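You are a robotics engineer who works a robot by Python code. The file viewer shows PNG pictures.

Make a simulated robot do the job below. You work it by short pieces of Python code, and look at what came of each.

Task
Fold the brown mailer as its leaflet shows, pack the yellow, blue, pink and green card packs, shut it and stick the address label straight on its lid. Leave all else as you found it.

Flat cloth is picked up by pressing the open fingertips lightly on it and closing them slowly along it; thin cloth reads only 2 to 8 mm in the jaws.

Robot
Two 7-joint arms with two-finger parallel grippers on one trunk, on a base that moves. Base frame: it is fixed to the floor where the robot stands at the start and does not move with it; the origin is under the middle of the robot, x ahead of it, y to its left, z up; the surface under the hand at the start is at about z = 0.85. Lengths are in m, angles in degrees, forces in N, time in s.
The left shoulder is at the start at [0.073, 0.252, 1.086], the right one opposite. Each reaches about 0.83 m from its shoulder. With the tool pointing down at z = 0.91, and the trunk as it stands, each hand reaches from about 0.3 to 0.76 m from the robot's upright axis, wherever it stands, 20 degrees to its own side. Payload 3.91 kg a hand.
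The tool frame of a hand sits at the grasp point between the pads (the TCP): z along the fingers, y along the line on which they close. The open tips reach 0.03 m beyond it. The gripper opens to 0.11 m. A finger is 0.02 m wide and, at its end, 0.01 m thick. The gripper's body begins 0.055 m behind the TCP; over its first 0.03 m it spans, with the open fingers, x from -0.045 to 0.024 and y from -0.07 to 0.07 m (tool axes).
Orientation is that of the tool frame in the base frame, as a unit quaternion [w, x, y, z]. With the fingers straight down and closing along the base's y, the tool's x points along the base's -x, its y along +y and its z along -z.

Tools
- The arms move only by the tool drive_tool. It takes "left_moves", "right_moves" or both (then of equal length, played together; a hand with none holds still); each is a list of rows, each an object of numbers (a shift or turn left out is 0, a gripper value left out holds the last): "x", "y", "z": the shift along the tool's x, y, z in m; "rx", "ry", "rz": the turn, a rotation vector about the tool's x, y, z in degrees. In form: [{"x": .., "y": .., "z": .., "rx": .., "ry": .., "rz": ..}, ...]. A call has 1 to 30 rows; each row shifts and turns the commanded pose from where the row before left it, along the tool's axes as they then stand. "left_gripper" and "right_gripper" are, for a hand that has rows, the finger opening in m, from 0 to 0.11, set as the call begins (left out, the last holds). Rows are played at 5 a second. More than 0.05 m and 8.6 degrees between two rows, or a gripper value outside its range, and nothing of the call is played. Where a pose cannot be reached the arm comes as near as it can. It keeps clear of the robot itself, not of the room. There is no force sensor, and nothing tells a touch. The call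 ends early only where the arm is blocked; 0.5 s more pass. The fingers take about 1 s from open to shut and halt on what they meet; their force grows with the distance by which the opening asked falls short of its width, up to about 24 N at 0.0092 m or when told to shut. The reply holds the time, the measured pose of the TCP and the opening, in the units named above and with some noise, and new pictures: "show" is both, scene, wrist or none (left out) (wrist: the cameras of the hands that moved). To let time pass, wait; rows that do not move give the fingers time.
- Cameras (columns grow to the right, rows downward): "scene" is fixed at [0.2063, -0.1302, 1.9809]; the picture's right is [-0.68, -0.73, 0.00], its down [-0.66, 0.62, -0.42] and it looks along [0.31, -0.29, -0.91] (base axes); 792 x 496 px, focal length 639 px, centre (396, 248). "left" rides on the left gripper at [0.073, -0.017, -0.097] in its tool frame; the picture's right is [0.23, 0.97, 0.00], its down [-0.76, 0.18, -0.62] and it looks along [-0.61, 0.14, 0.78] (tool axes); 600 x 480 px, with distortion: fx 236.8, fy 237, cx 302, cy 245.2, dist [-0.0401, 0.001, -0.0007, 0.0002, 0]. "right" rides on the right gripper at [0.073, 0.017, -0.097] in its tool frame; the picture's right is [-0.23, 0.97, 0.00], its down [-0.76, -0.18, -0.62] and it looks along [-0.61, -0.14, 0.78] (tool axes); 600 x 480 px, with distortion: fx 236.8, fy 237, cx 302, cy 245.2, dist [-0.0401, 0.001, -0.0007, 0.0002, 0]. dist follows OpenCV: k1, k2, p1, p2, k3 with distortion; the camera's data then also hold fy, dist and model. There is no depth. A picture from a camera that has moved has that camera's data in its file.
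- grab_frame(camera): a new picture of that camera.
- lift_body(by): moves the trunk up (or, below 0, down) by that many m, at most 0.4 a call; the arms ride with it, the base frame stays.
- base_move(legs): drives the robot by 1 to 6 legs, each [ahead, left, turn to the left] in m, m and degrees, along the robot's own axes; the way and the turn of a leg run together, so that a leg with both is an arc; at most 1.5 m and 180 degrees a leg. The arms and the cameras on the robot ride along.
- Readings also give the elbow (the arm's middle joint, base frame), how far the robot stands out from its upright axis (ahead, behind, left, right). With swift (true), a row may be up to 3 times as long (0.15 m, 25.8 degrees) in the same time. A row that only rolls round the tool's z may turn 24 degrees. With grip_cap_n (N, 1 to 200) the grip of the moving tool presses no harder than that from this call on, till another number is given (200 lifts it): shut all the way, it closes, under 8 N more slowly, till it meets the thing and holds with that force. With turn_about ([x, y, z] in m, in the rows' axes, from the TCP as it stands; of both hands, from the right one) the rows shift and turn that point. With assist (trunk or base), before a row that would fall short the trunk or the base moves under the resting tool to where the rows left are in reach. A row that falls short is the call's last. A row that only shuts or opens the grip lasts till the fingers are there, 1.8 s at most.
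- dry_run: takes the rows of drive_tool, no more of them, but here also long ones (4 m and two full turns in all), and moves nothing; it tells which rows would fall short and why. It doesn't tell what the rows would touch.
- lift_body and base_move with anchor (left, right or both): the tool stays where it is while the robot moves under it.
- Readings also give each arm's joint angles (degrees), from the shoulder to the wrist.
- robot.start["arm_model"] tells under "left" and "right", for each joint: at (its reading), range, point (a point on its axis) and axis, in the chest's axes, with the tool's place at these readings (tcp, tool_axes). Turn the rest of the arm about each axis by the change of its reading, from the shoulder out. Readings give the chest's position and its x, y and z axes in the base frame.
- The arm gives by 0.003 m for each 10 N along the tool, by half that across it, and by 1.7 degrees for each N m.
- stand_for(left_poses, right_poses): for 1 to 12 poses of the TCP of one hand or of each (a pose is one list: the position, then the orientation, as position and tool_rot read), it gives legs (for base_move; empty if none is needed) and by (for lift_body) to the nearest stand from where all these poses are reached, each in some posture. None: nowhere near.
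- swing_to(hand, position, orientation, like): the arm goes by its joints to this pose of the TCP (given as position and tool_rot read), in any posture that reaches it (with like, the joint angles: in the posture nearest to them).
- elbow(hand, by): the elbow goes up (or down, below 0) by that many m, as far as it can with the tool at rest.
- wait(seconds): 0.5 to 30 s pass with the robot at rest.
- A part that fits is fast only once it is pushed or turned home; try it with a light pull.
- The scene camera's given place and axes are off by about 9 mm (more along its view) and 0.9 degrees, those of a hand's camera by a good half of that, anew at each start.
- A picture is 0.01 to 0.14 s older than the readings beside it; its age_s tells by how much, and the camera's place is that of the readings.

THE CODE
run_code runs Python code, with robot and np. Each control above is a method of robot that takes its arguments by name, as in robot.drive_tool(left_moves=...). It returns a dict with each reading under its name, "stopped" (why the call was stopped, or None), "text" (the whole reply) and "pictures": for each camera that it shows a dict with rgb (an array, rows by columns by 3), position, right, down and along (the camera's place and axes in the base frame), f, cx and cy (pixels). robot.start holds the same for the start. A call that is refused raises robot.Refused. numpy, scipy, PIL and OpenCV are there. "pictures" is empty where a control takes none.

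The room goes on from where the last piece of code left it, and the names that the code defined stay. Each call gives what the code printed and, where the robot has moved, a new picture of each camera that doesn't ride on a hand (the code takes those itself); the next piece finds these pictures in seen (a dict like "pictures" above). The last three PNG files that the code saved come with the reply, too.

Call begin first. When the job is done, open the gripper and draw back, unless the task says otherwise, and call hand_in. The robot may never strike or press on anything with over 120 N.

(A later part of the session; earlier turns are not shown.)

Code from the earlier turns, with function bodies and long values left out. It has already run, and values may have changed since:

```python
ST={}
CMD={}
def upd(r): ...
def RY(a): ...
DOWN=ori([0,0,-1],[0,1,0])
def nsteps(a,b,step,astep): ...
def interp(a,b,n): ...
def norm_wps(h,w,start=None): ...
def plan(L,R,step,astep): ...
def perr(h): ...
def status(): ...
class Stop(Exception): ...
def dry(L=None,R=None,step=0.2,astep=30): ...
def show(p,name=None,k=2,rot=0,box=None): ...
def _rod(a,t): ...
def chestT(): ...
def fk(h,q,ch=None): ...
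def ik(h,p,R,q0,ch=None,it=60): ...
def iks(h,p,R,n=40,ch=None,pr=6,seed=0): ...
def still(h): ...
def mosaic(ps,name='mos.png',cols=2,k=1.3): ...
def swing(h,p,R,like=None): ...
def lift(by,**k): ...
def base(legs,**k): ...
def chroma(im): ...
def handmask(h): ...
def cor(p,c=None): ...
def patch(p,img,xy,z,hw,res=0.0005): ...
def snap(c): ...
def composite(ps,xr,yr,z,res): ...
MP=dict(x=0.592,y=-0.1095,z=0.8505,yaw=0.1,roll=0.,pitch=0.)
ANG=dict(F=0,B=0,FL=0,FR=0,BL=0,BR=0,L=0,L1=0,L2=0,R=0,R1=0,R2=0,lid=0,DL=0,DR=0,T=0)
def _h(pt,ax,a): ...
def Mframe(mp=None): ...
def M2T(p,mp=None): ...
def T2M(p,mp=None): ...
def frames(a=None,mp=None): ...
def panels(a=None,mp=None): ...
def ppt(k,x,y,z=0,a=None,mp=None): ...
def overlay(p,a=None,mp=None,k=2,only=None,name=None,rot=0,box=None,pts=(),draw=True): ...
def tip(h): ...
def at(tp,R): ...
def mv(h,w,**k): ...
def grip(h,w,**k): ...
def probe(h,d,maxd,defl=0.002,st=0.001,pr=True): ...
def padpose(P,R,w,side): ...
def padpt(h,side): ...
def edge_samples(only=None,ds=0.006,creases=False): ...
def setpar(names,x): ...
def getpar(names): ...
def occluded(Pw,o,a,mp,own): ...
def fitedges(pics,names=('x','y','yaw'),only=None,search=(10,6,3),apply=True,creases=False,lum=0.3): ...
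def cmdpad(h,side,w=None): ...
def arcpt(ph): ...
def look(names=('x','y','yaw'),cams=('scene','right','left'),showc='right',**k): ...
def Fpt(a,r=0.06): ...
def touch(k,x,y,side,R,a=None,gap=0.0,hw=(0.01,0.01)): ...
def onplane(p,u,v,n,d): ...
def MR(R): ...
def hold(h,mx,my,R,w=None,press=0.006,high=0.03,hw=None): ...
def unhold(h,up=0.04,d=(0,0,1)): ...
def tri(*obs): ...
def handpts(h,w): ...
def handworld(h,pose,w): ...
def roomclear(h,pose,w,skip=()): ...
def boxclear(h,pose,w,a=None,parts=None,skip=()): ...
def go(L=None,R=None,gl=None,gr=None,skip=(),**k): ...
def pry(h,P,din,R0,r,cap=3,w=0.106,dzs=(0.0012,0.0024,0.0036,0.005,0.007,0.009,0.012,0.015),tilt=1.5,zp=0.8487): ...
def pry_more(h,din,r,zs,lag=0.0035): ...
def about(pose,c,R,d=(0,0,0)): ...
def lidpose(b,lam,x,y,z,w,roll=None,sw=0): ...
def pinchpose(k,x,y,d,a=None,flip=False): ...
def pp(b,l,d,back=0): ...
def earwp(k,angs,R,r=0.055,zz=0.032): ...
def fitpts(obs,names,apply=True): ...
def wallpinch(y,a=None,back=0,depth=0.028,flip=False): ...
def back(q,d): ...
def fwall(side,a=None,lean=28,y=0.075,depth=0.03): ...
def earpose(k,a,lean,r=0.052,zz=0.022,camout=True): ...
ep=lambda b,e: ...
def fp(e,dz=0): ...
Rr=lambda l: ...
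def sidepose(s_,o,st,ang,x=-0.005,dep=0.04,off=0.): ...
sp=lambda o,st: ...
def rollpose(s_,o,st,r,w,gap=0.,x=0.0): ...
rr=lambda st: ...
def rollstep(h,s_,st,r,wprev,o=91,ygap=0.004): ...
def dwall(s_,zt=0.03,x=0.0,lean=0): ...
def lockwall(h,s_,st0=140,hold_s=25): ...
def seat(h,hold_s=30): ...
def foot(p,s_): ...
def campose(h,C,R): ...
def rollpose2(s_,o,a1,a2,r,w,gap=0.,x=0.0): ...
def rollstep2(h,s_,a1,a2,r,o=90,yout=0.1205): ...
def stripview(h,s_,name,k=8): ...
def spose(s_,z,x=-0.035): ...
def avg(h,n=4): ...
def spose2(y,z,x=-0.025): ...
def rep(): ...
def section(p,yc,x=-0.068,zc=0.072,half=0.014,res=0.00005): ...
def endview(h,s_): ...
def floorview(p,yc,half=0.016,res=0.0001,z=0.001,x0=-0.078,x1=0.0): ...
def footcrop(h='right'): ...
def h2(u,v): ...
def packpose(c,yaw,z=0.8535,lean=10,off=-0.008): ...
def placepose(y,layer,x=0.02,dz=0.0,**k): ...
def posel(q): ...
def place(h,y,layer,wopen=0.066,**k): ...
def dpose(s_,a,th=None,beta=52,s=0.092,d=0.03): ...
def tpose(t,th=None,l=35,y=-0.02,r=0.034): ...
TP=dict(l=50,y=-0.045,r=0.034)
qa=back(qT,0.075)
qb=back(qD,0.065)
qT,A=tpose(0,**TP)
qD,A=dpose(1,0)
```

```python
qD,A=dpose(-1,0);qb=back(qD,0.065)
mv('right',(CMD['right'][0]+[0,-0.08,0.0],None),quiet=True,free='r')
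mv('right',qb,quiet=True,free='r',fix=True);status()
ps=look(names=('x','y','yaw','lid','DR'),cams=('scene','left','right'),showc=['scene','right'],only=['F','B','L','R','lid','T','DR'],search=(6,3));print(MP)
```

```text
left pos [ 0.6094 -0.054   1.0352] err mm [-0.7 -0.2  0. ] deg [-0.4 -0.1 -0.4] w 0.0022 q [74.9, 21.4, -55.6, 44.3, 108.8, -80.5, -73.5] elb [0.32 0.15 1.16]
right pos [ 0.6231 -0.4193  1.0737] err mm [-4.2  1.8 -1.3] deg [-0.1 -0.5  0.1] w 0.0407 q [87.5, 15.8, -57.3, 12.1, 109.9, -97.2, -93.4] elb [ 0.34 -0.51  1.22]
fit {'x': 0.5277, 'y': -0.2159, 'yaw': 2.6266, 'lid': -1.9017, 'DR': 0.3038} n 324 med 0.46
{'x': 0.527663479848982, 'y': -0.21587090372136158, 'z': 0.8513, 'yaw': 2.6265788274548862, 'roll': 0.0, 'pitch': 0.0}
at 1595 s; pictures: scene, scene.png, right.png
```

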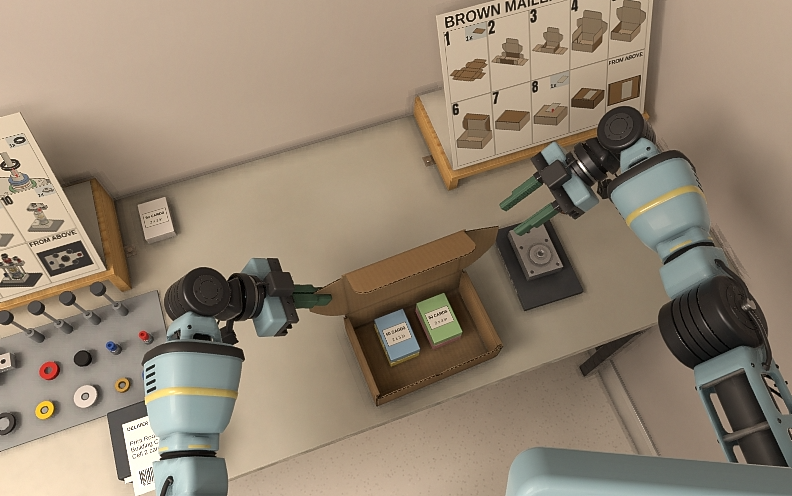

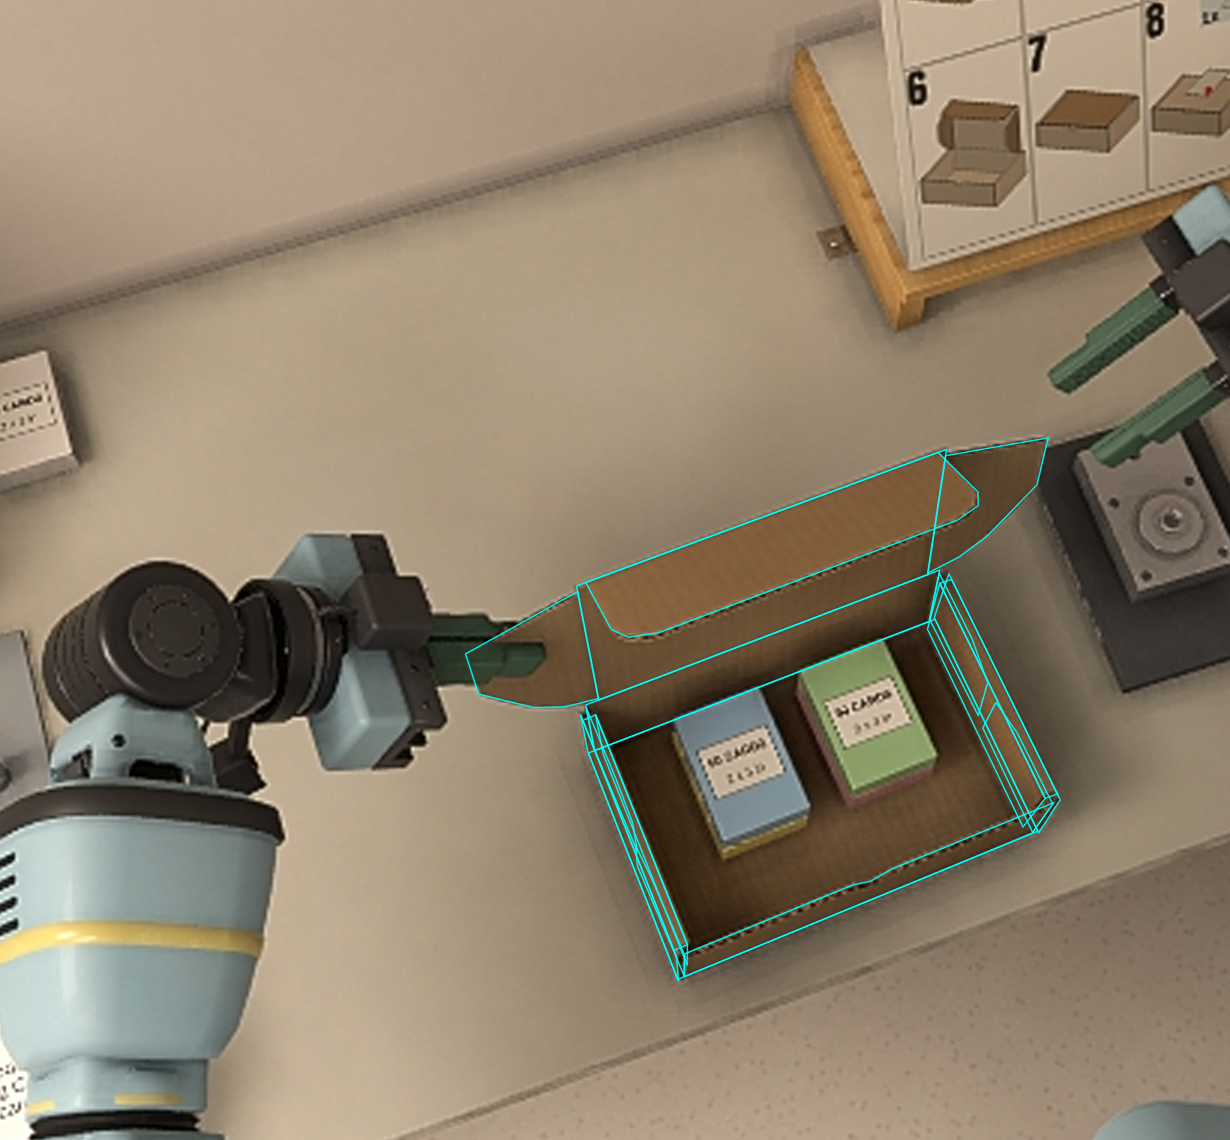

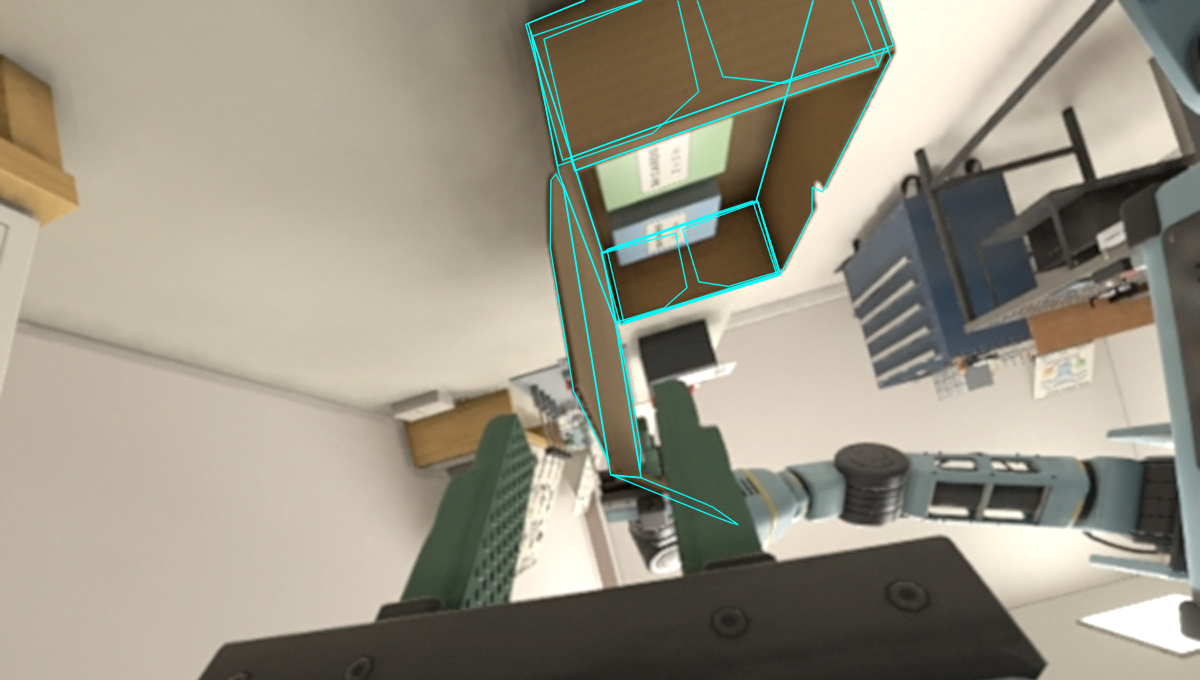

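```python
ANG.update(DR=0,DL=0)
qD,A=dpose(-1,0)
mv('right',qD,free='r',fix=True,quiet=True,step=0.02,tol=0.015)
grip('right',0.012);grip('right',0.0)
print(ST['left_width'],ST['right_width'],(perr('left')[0]*1000).round(1),(perr('right')[0]*1000).round(1))
As=range(5,51,5)
go(L=[dpose(1,a)[0] for a in As],R=[dpose(-1,a)[0] for a in As],quiet=True,astep=3)
ANG.update(DL=50,DR=50);status()
ps=look(names=None,cams=('scene','left','right'),showc=['scene','left','right'])
```

```text
DRY: right hand would fall short: row 4 (row 4: the arm is stretched; short by 0.008 m and 0.0 degrees; the last pose is in reach with the trunk moved by -0.1 m; with assist the robot looks for a place from which the rows are in reach) of 4
Traceback (most recent call last):
  File "code168", line 3, in <module>
    mv('right',qD,free='r',fix=True,quiet=True,step=0.02,tol=0.015)
    ~~^^^^^^^^^^^^^^^^^^^^^^^^^^^^^^^^^^^^^^^^^^^^^^^^^^^^^^^^^^^^^
  File "code20", line 3, in mv
    def mv(h,w,**k): return go(**{('L' if h=='left' else 'R'):w},**k)
                            ~~^^^^^^^^^^^^^^^^^^^^^^^^^^^^^^^^^^^^^^^
  File "code48", line 54, in go
    return _go1(L,R,gl,gr,**k)
  File "code10", line 16, in go
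    print('DRY:',t,'of',len(idx)-1); raise Stop('dry run')
                                     ^^^^^^^^^^^^^^^^^^^^^
Stop: dry run
at 1595 s; pictures: scene
```

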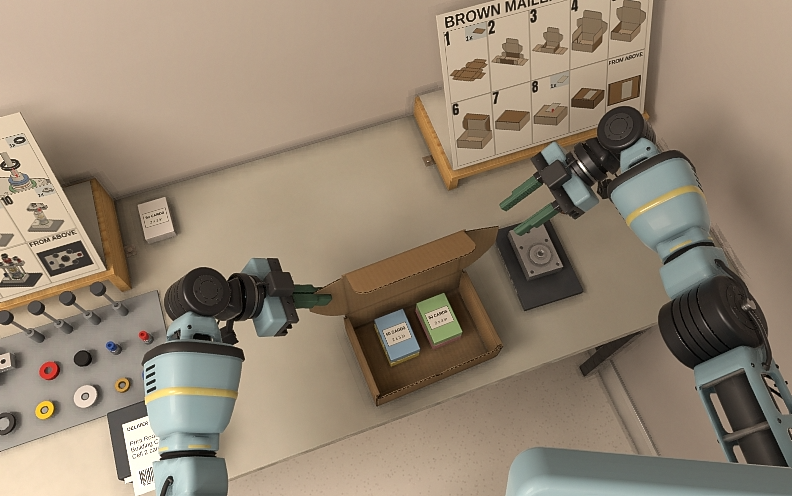

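```python
qD,A=dpose(-1,12)
grip('right',0.05)
mv('right',back(qD,0.065),free='r',fix=True,quiet=True,step=0.02)
mv('right',qD,free='r',fix=True,quiet=True,step=0.02)
go(L=dpose(1,6)[0],gr=0.012,quiet=True);go(L=dpose(1,12)[0],gr=0.0,quiet=True);grip('right',0.0)
print(ST['left_width'],ST['right_width'],(perr('left')[0]*1000).round(1),(perr('right')[0]*1000).round(1))
As=range(15,51,5)
go(L=[dpose(1,a)[0] for a in As],R=[dpose(-1,a)[0] for a in As],quiet=True,astep=3)
ANG.update(DL=50,DR=50);status()
ps=look(names=None,cams=('scene','left','right'),showc=['scene','left','right'])
```

```text
0.0022 0.0025 [-1.  -1.7  1.5] [ 2.1 -1.   0.7]
left pos [ 0.5692 -0.0765  1.0407] err mm [-0.3 -1.8  1.6] deg [-0.4  0.1 -0.5] w 0.0022 q [66.6, 38.7, -63.6, 99.0, 56.7, -52.2, 19.8] elb [0.26 0.24 1.13]
right pos [ 0.5842 -0.3535  1.04  ] err mm [ 1.9 -0.9  0.9] deg [0.1 0.1 0. ] w 0.0025 q [68.7, 42.8, -64.7, 93.6, 70.5, -48.1, 4.1] elb [ 0.25 -0.65  1.14]
at 1605 s; pictures: scene, scene.png, left.png, right.png
```

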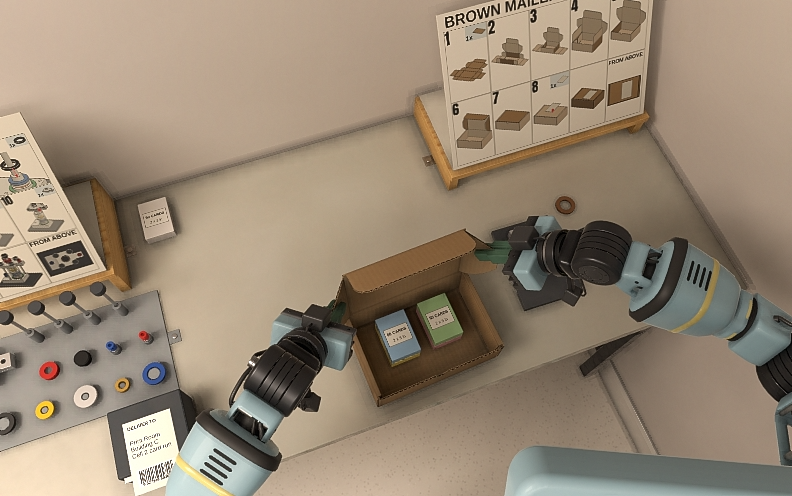

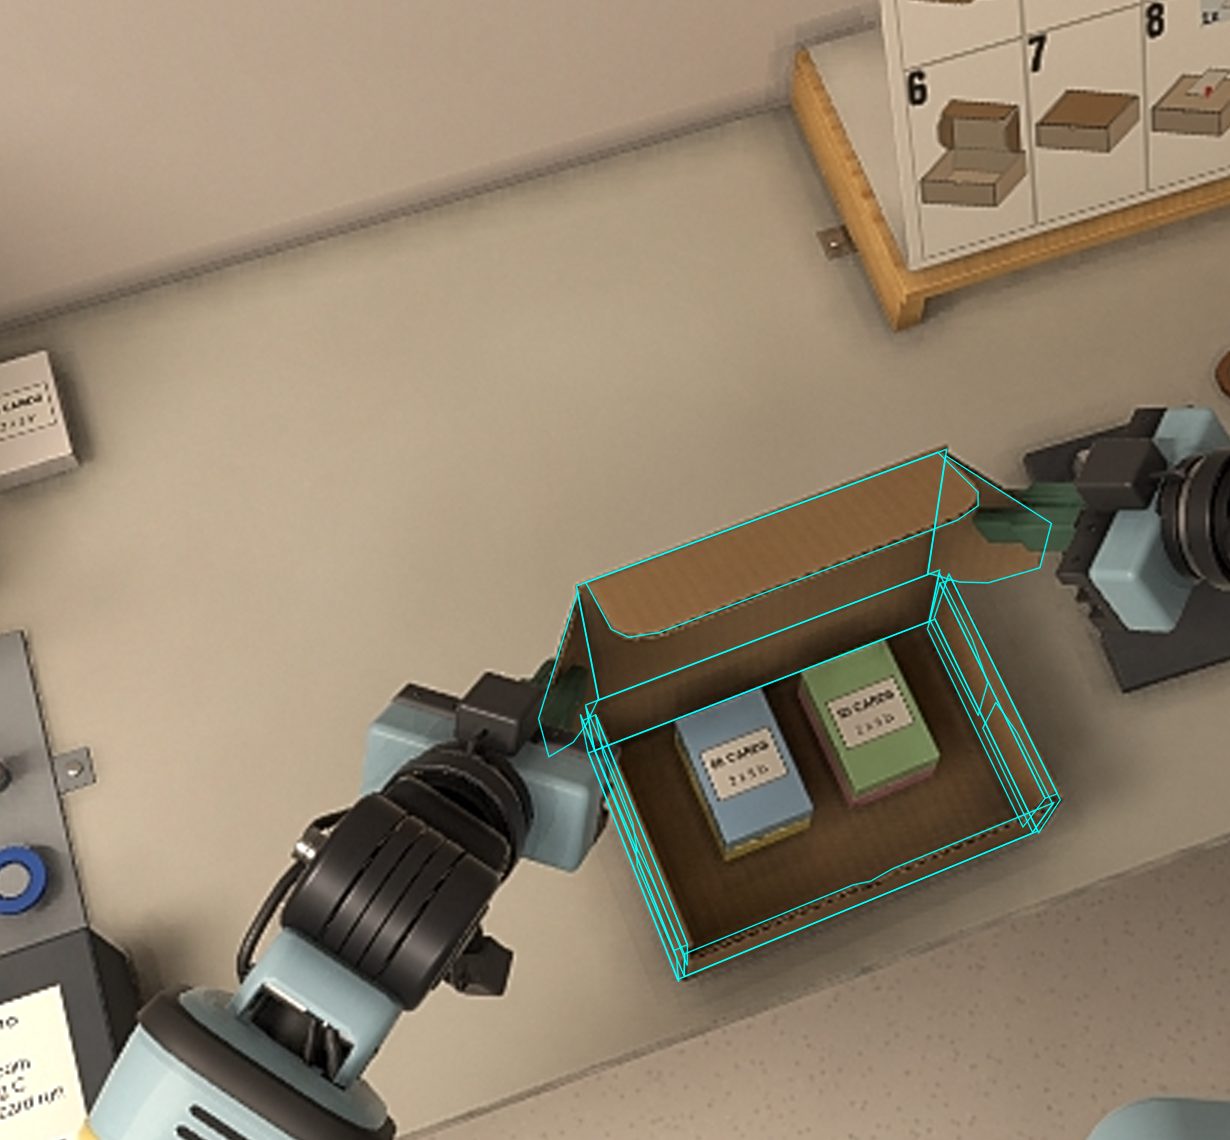

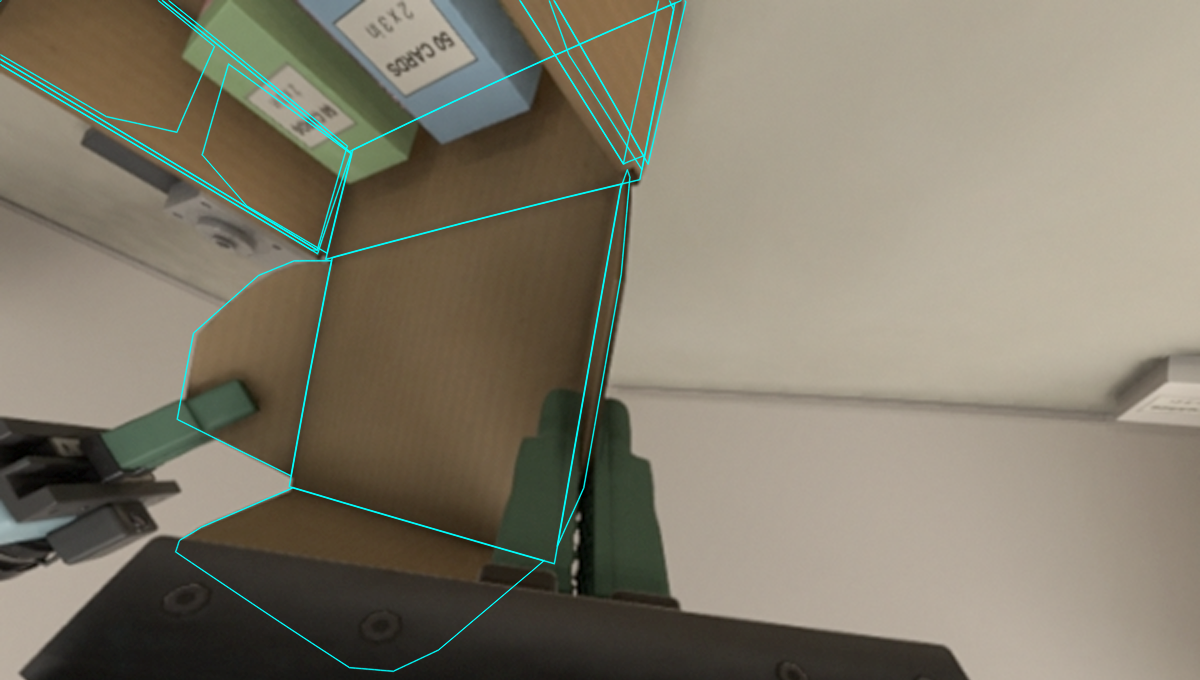

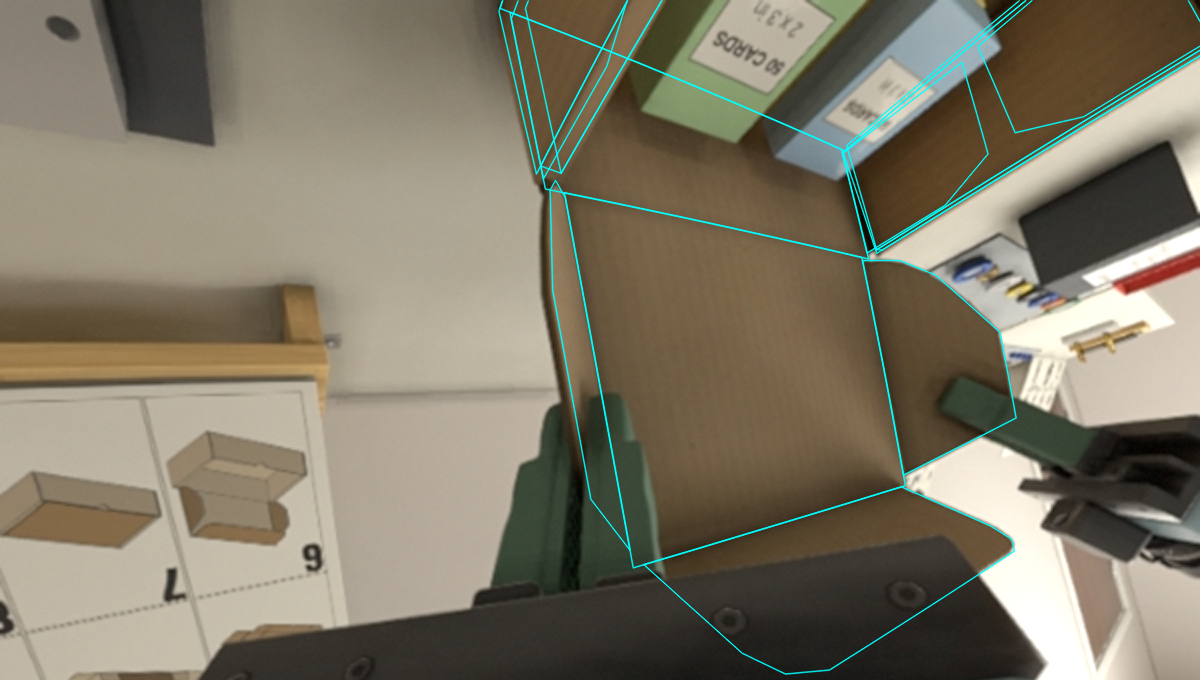

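```python
As=list(range(55,91,5))+[92]
go(L=[dpose(1,a)[0] for a in As],R=[dpose(-1,a)[0] for a in As],quiet=True,astep=3)
ANG.update(DL=92,DR=92);status()
mp0=dict(MP)
ps=look(names=('x','y','yaw'),cams=('scene','left','right'),showc=['scene','left','right'],only=['F','B','L','R','L2','R2'],search=(6,3));print(mp0)
```

```text
left pos [ 0.5578 -0.1125  1.0423] err mm [-1.  -0.9  2. ] deg [-0.   0.1 -0.3] w 0.0022 q [65.9, 20.8, -66.3, 100.7, 18.7, -89.7, 68.2] elb [0.29 0.15 1.11]
right pos [ 0.5725 -0.3188  1.0413] err mm [ 4.3 -2.   1. ] deg [0.1 0.2 0.1] w 0.0025 q [66.6, 28.6, -65.9, 101.9, 24.3, -81.2, 62.6] elb [ 0.28 -0.58  1.12]
fit {'x': 0.527, 'y': -0.213, 'yaw': 1.6767} n 68 med 0.71
{'x': 0.527663479848982, 'y': -0.21587090372136158, 'z': 0.8513, 'yaw': 2.6265788274548862, 'roll': 0.0, 'pitch': 0.0}
at 1609 s; pictures: scene, scene.png, left.png, right.png
```

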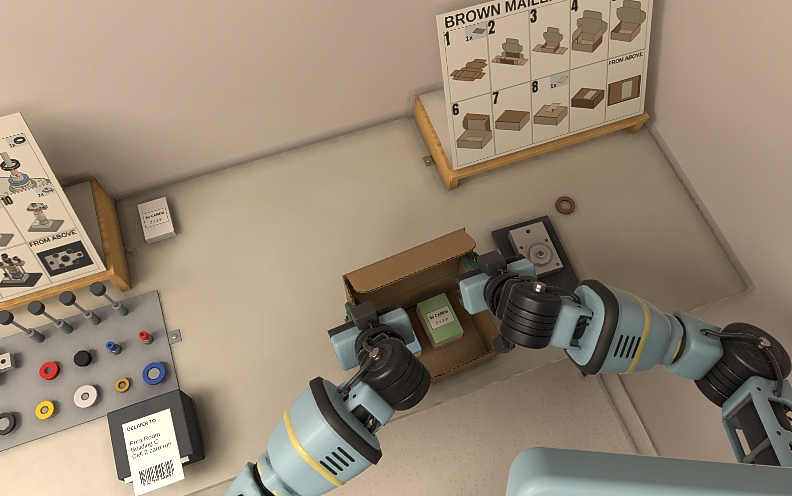

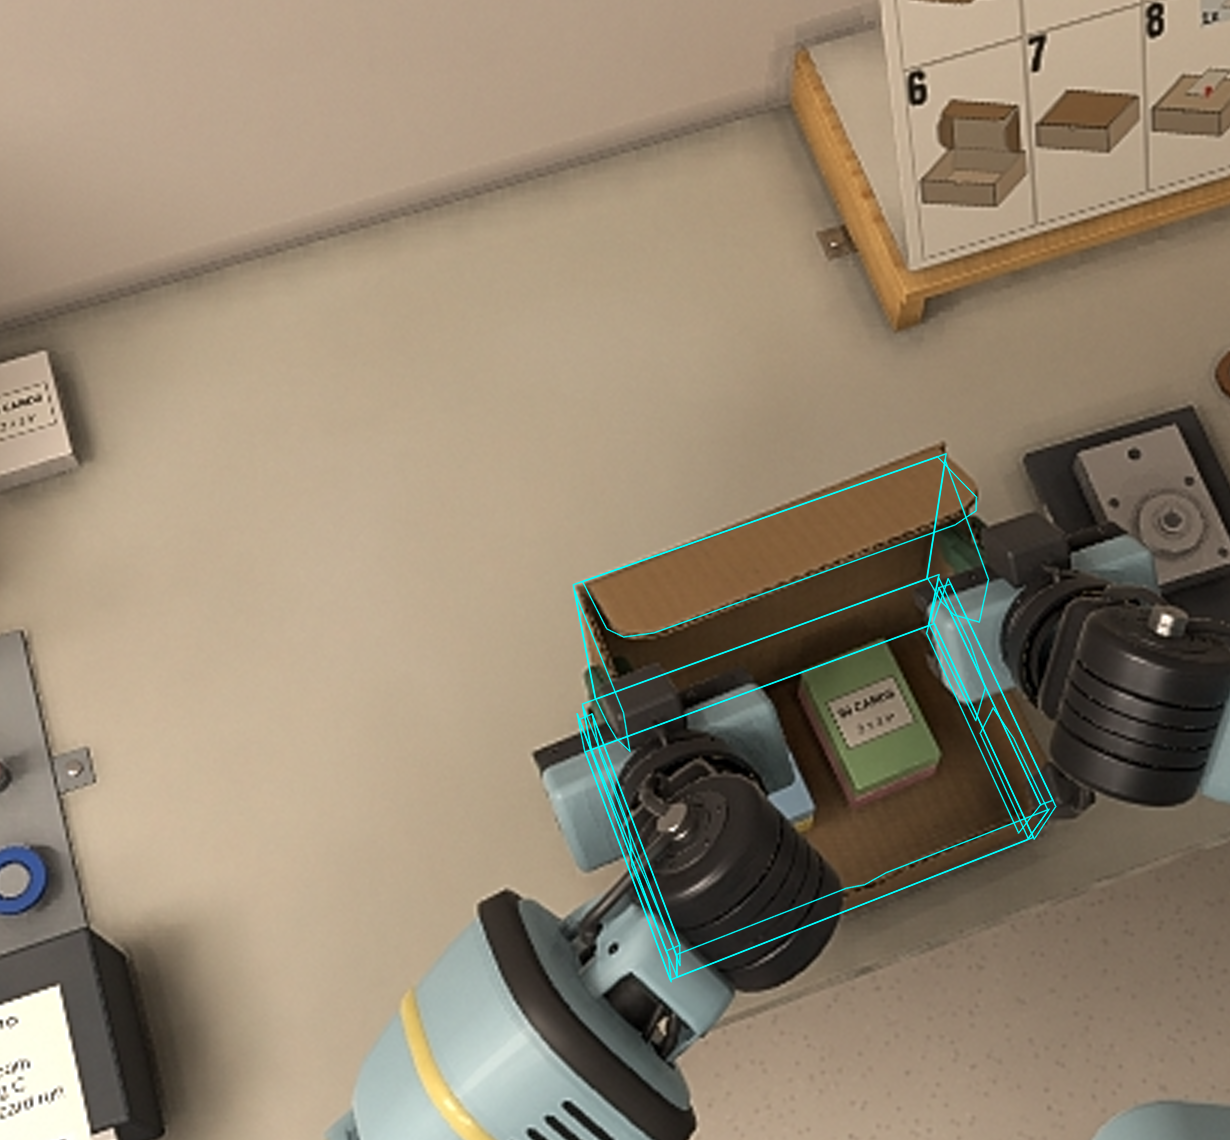

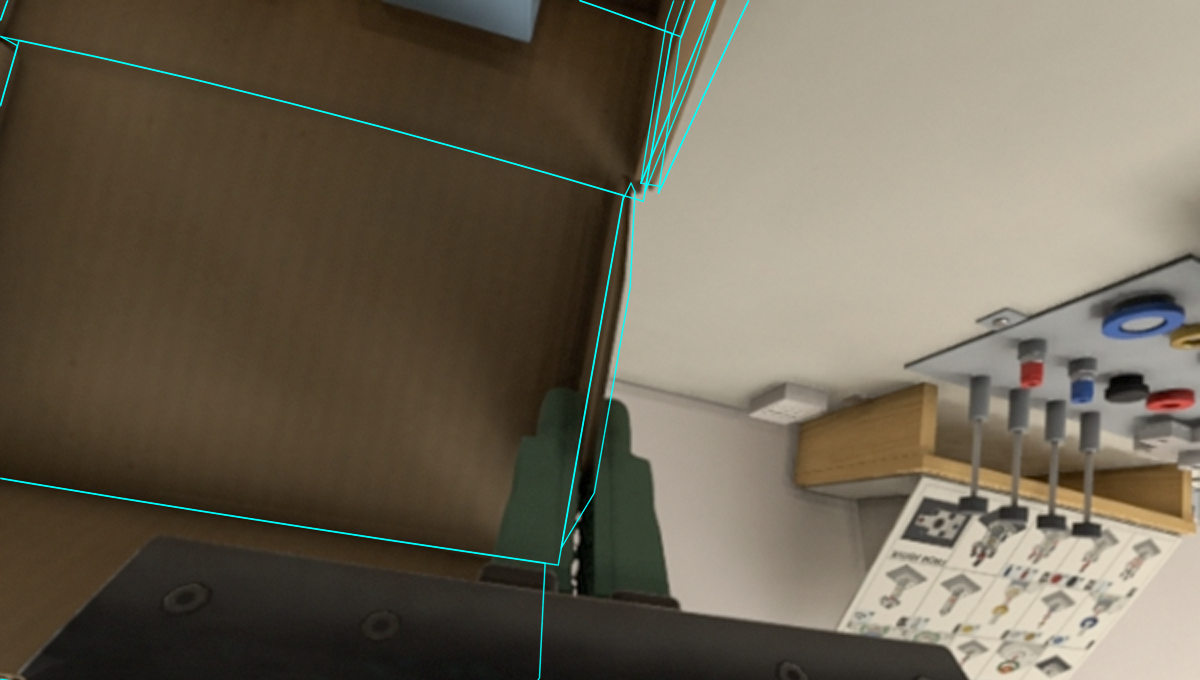

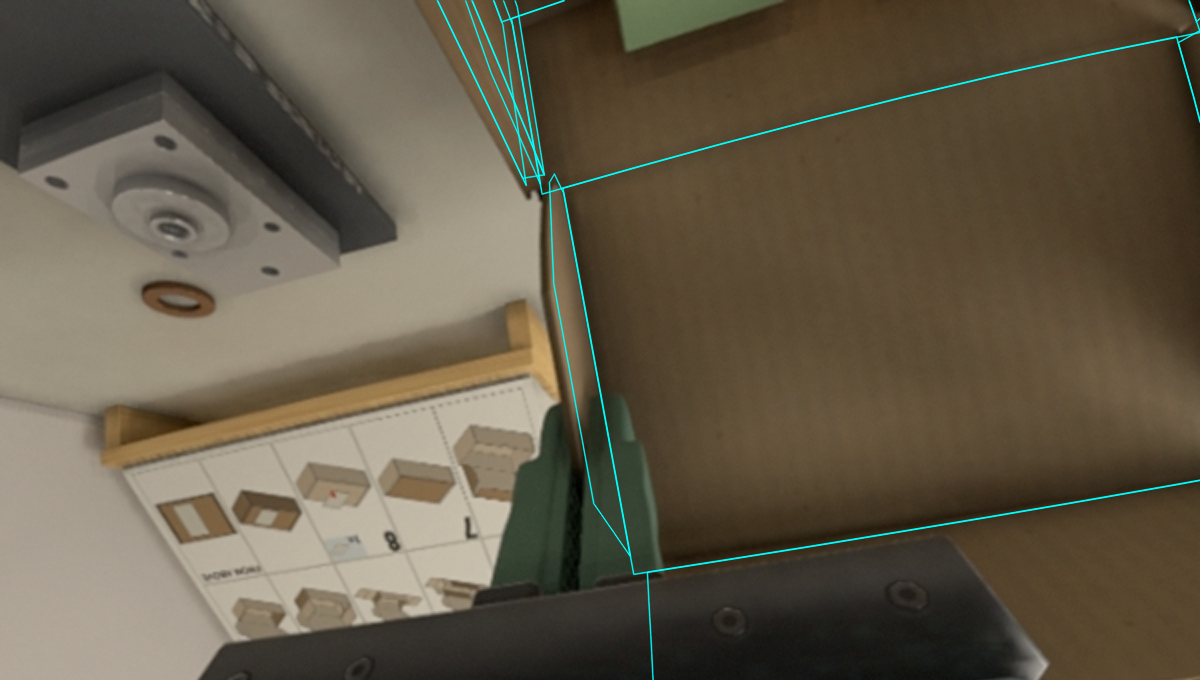

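```python
MP.update(mp0);B0=ANG['B'];th0=ANG['B']+ANG['lid']-90;print(B0,th0)
def lidpath(ths,a=92):
    L=[];R=[]
    for th in ths:
        ANG['B']=min(90,B0+(th-th0)*0.25);L.append(dpose(1,a,th)[0]);R.append(dpose(-1,a,th)[0])
    ANG['lid']=90+ths[-1]-ANG['B'];return L,R
L,R=lidpath([-1,3,7,11,15,19])
go(L=L,R=R,quiet=True,astep=2.5);status()
ps=look(names=None,cams=('scene','left','right'),showc=['scene','left','right'])
```

```text
86.30100248428367 -5.6007004239060905
left pos [ 0.5089 -0.1145  1.0148] err mm [-1.  -0.7  2.5] deg [-0.2  0.3 -0.3] w 0.0022 q [57.0, 25.3, -78.6, 111.6, -16.1, -86.9, 83.4] elb [0.26 0.17 1.06]
right pos [ 0.5203 -0.3207  1.0146] err mm [ 1.  -1.6  2.3] deg [0.1 0.4 0.1] w 0.0025 q [53.6, 34.3, -73.1, 114.6, -14.1, -75.3, 79.7] elb [ 0.23 -0.61  1.06]
at 1612 s; pictures: scene, scene.png, left.png, right.png
```

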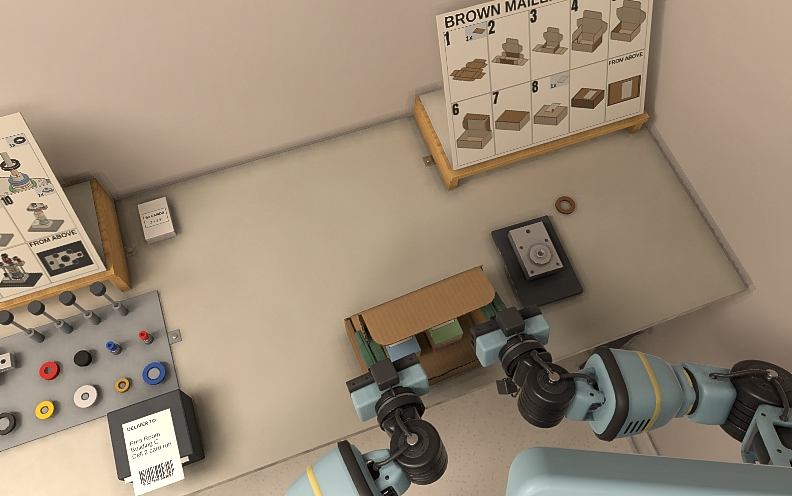

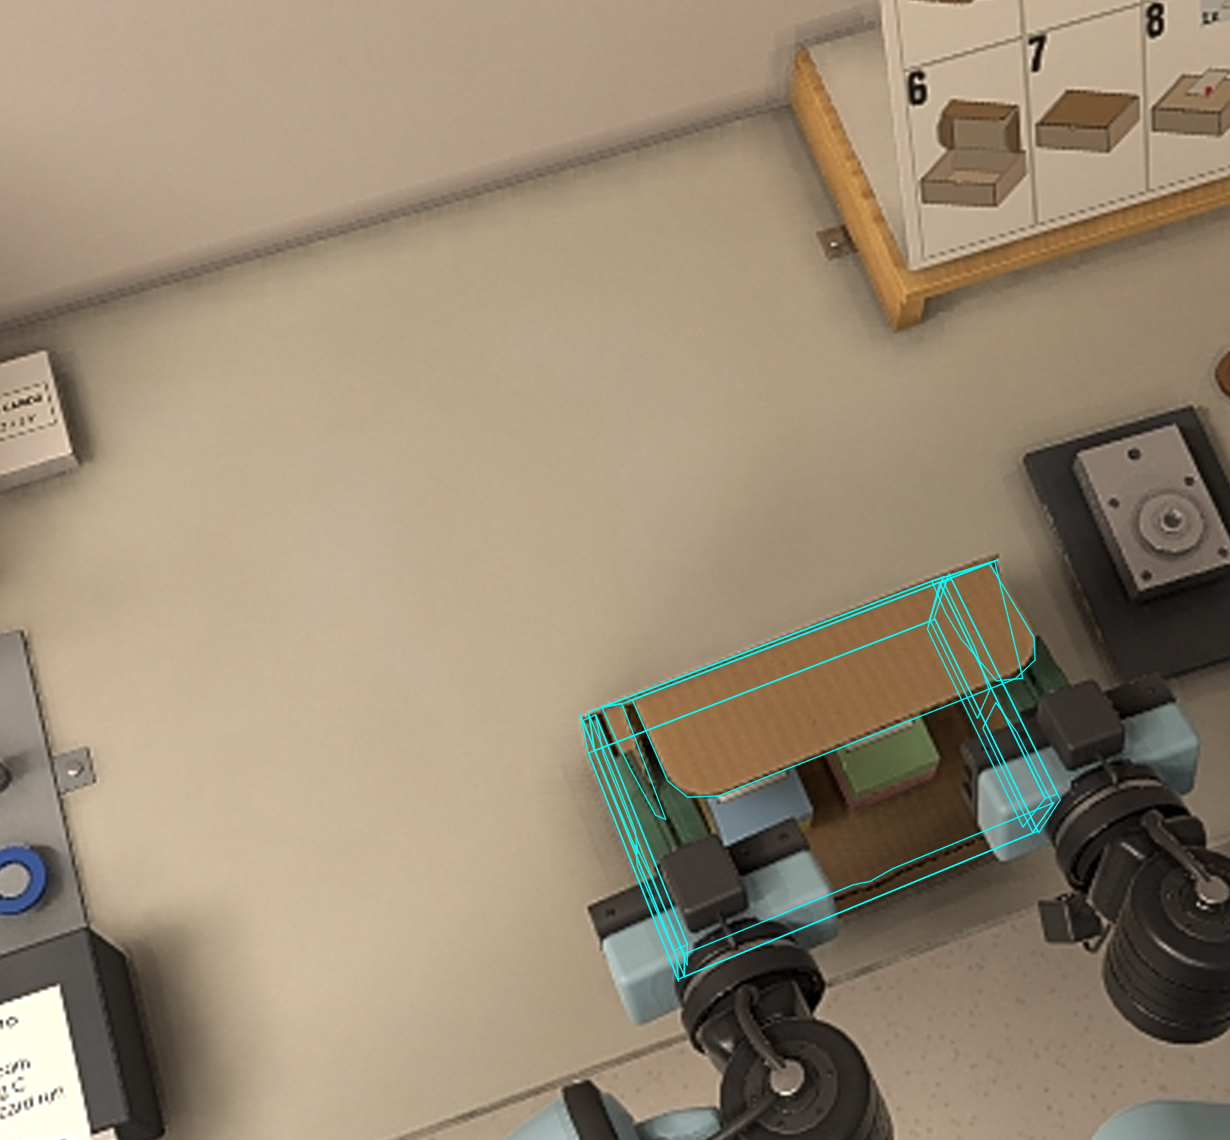

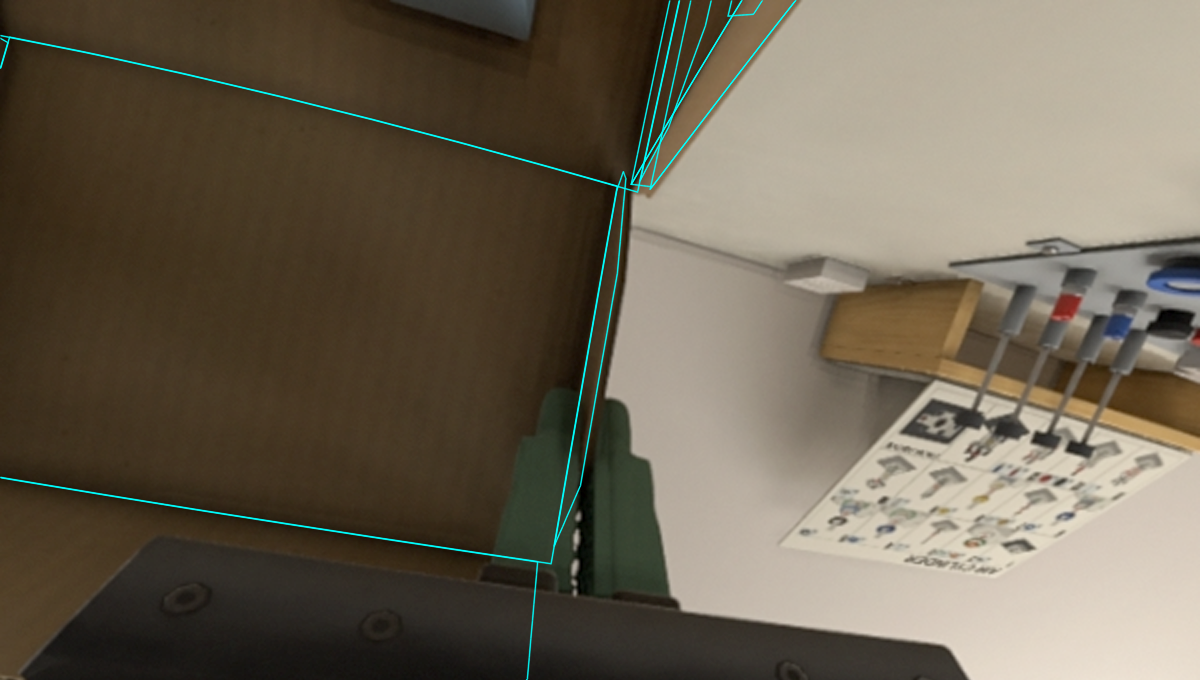

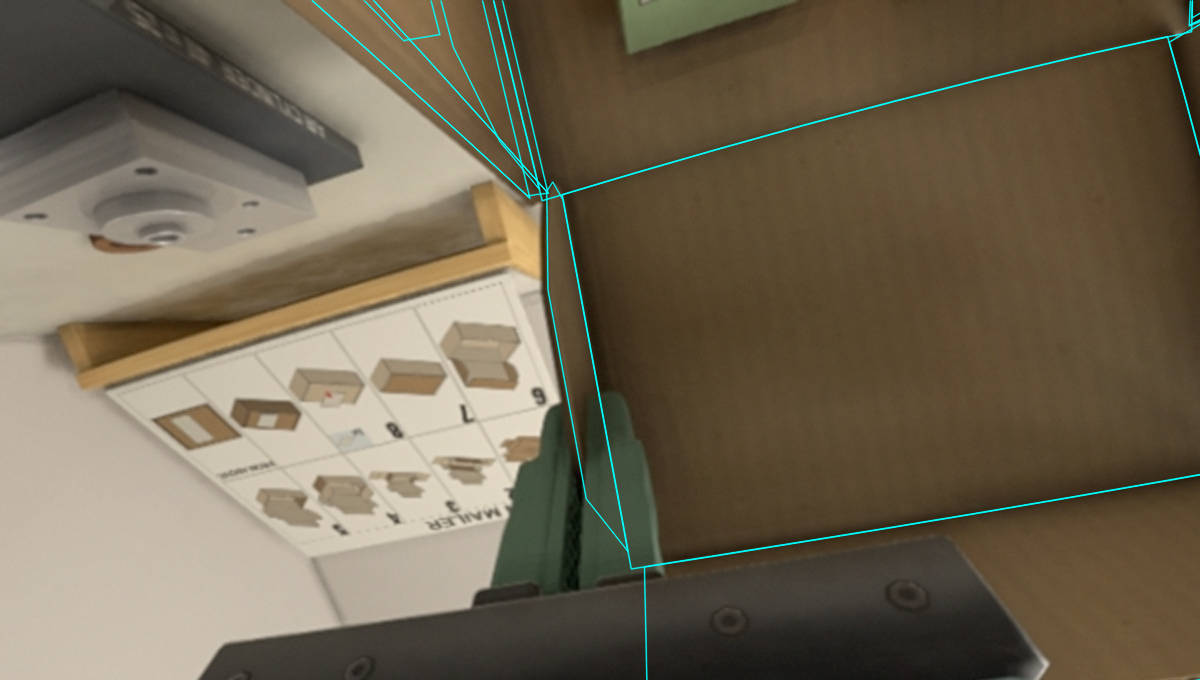

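```python
L,R=lidpath([23,27,31,35])
go(L=L,R=R,quiet=True,astep=2.5);status()
ps=look(names=None,cams=('scene','left','right'),showc=[])
overlay(ps['scene'],k=5,box=(320,250,560,450),draw=False);overlay(ps['left'],draw=False);overlay(ps['right'],draw=False)
```

```text
left pos [ 0.4889 -0.1141  0.9882] err mm [-0.4  0.7  3.2] deg [-0.1  0.  -0.4] w 0.0022 q [52.0, 25.1, -86.9, 106.7, -40.9, -85.6, 94.9] elb [0.24 0.17 1.04]
right pos [ 0.5001 -0.3206  0.9871] err mm [ 1.4 -0.6  2.1] deg [0.1 0.1 0.2] w 0.0025 q [46.1, 34.3, -78.4, 110.1, -42.9, -71.5, 94.0] elb [ 0.2  -0.61  1.03]
at 1614 s; pictures: scene, scene.png, left.png, right.png
```

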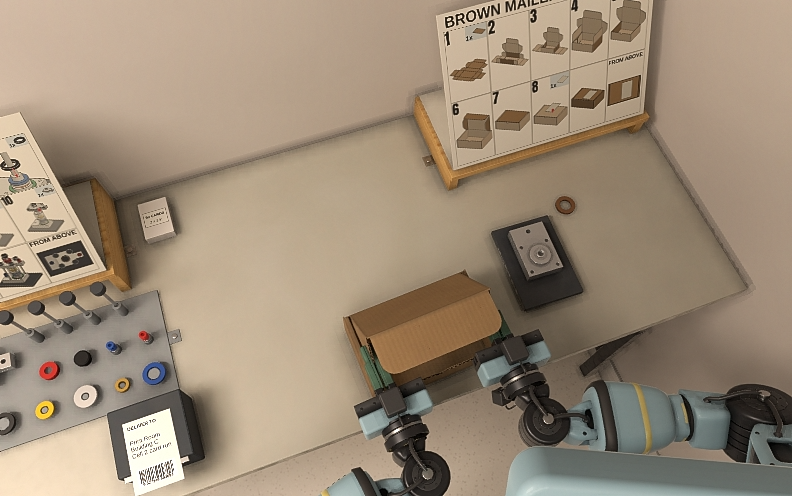

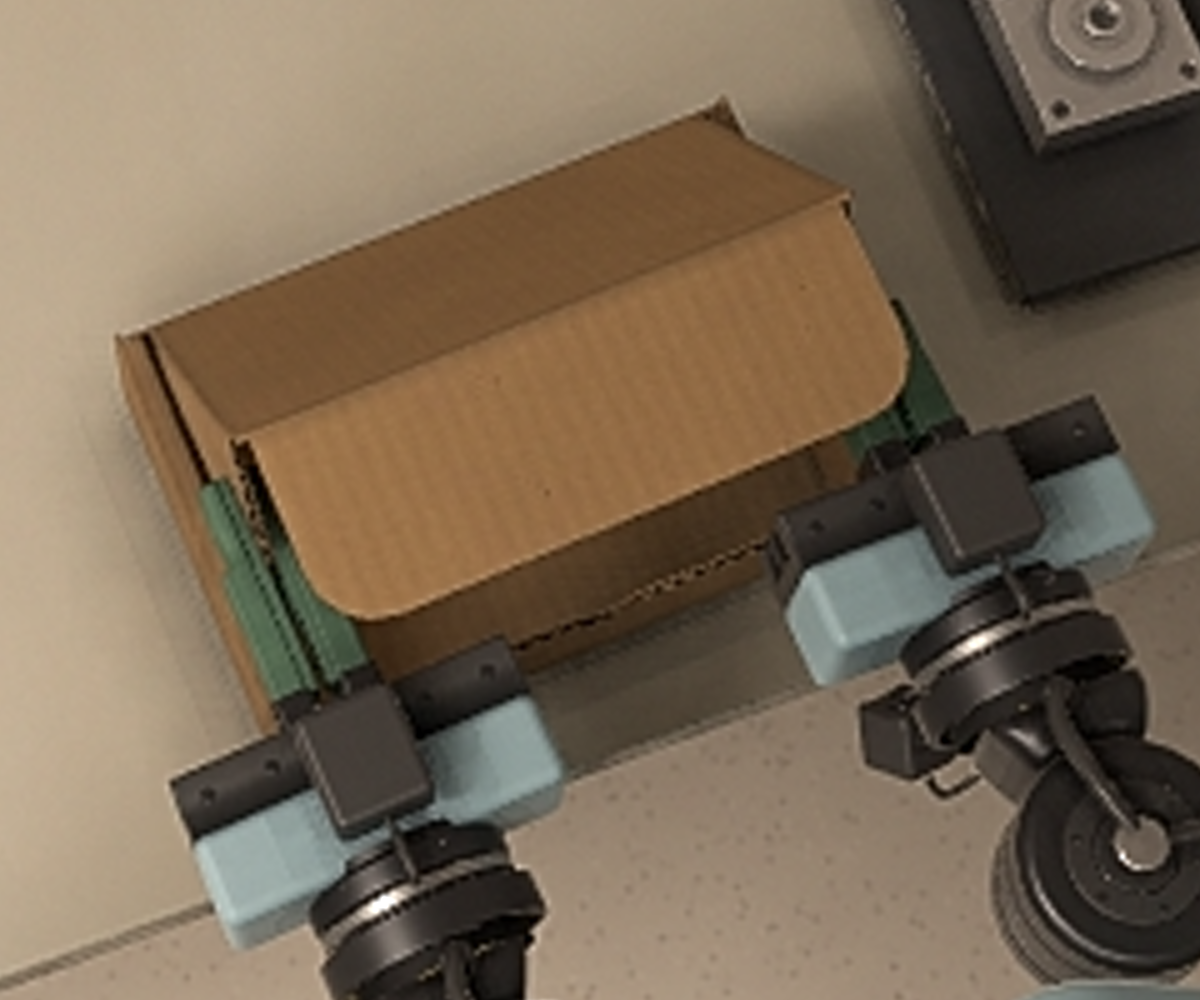

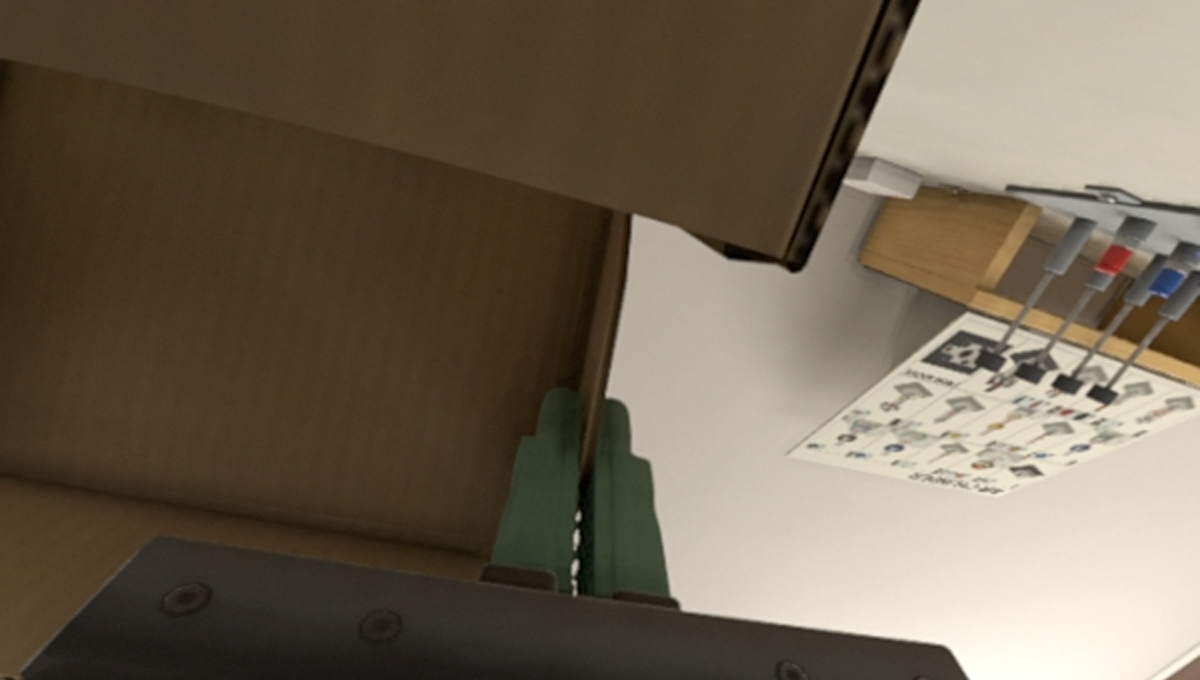

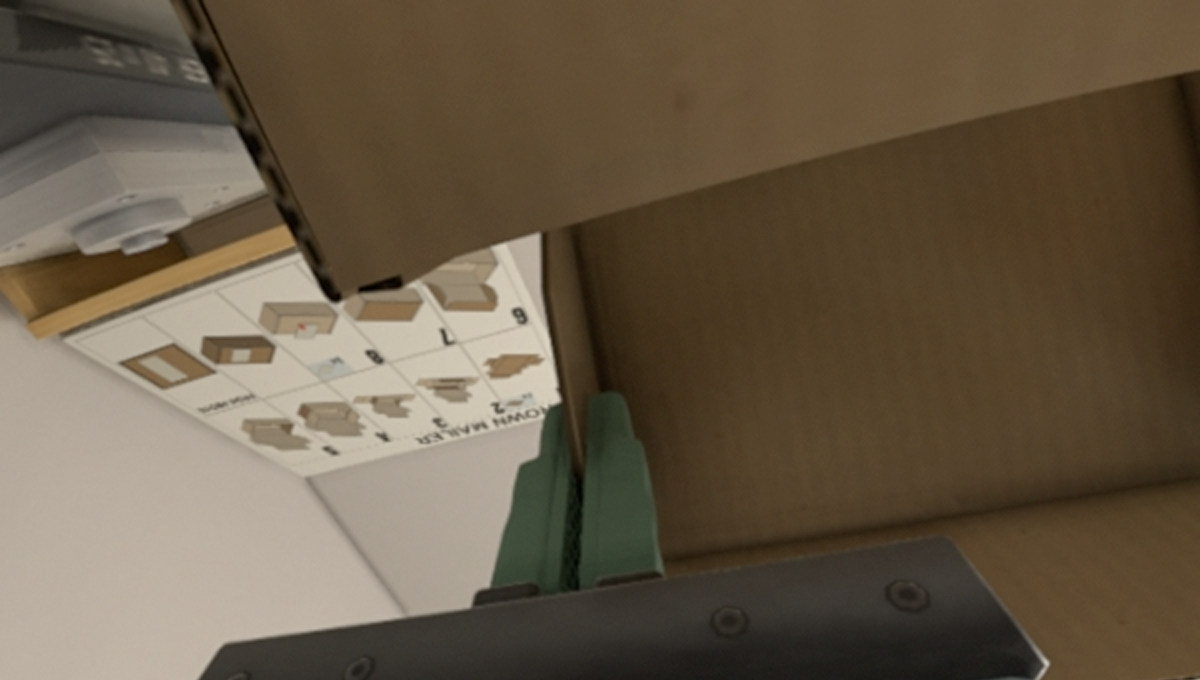

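```python
grip('right',0.008);grip('right',0.02)
mv('right',back(CMD['right'],0.085),quiet=True,step=0.02)
R45=MR(RY(-45)@DOWN)
mv('right',(CMD['right'][0]+[0.0,-0.02,0.06],None),quiet=True,free='r')
mv('right',at(M2T([-0.10,-0.10,0.235]),R45),quiet=True,free='r',gr=0.0);status()
ANG.update(DR=88)
ps=look(names=('x','y','yaw','lid','T'),cams=('scene','right'),showc=['scene','right'],only=['F','B','L','R','lid','T'],search=(8,5,3));print(MP,ANG)
```

```text
left pos [ 0.4879 -0.1139  0.9889] err mm [-1.4  0.9  3.9] deg [-0.3  0.  -0.2] w 0.0022 q [51.9, 25.0, -86.8, 106.6, -40.7, -85.6, 95.0] elb [0.23 0.17 1.04]
right pos [ 0.413  -0.3187  1.1072] err mm [ 1.9  2.7 -0.3] deg [-0.1  0.3 -0.5] w 0.0001 q [58.3, 29.8, -54.8, 136.4, 25.2, -111.7, 66.1] elb [ 0.26 -0.59  1.09]
fit {'x': 0.5275, 'y': -0.2157, 'yaw': 3.0063, 'lid': 33.8818, 'T': 60.6708} n 160 med 0.47
{'x': 0.5275278674046885, 'y': -0.21569064387949632, 'z': 0.8513, 'yaw': 3.0063268234114116, 'roll': 0.0, 'pitch': 0.0} {'F': 88.78841202506831, 'B': 90, 'FL': 88.44407984221611, 'FR': 90, 'BL': 90.86342189220952, 'BR': 90, 'L': 89.5, 'L1': 82, 'L2': 98, 'R': 89.5, 'R1': 82, 'R2': 98, 'lid': 33.88176556230325, 'DL': 92, 'DR': 88, 'T': 60.670797277942874}
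at 1619 s; pictures: scene, scene.png, right.png
```

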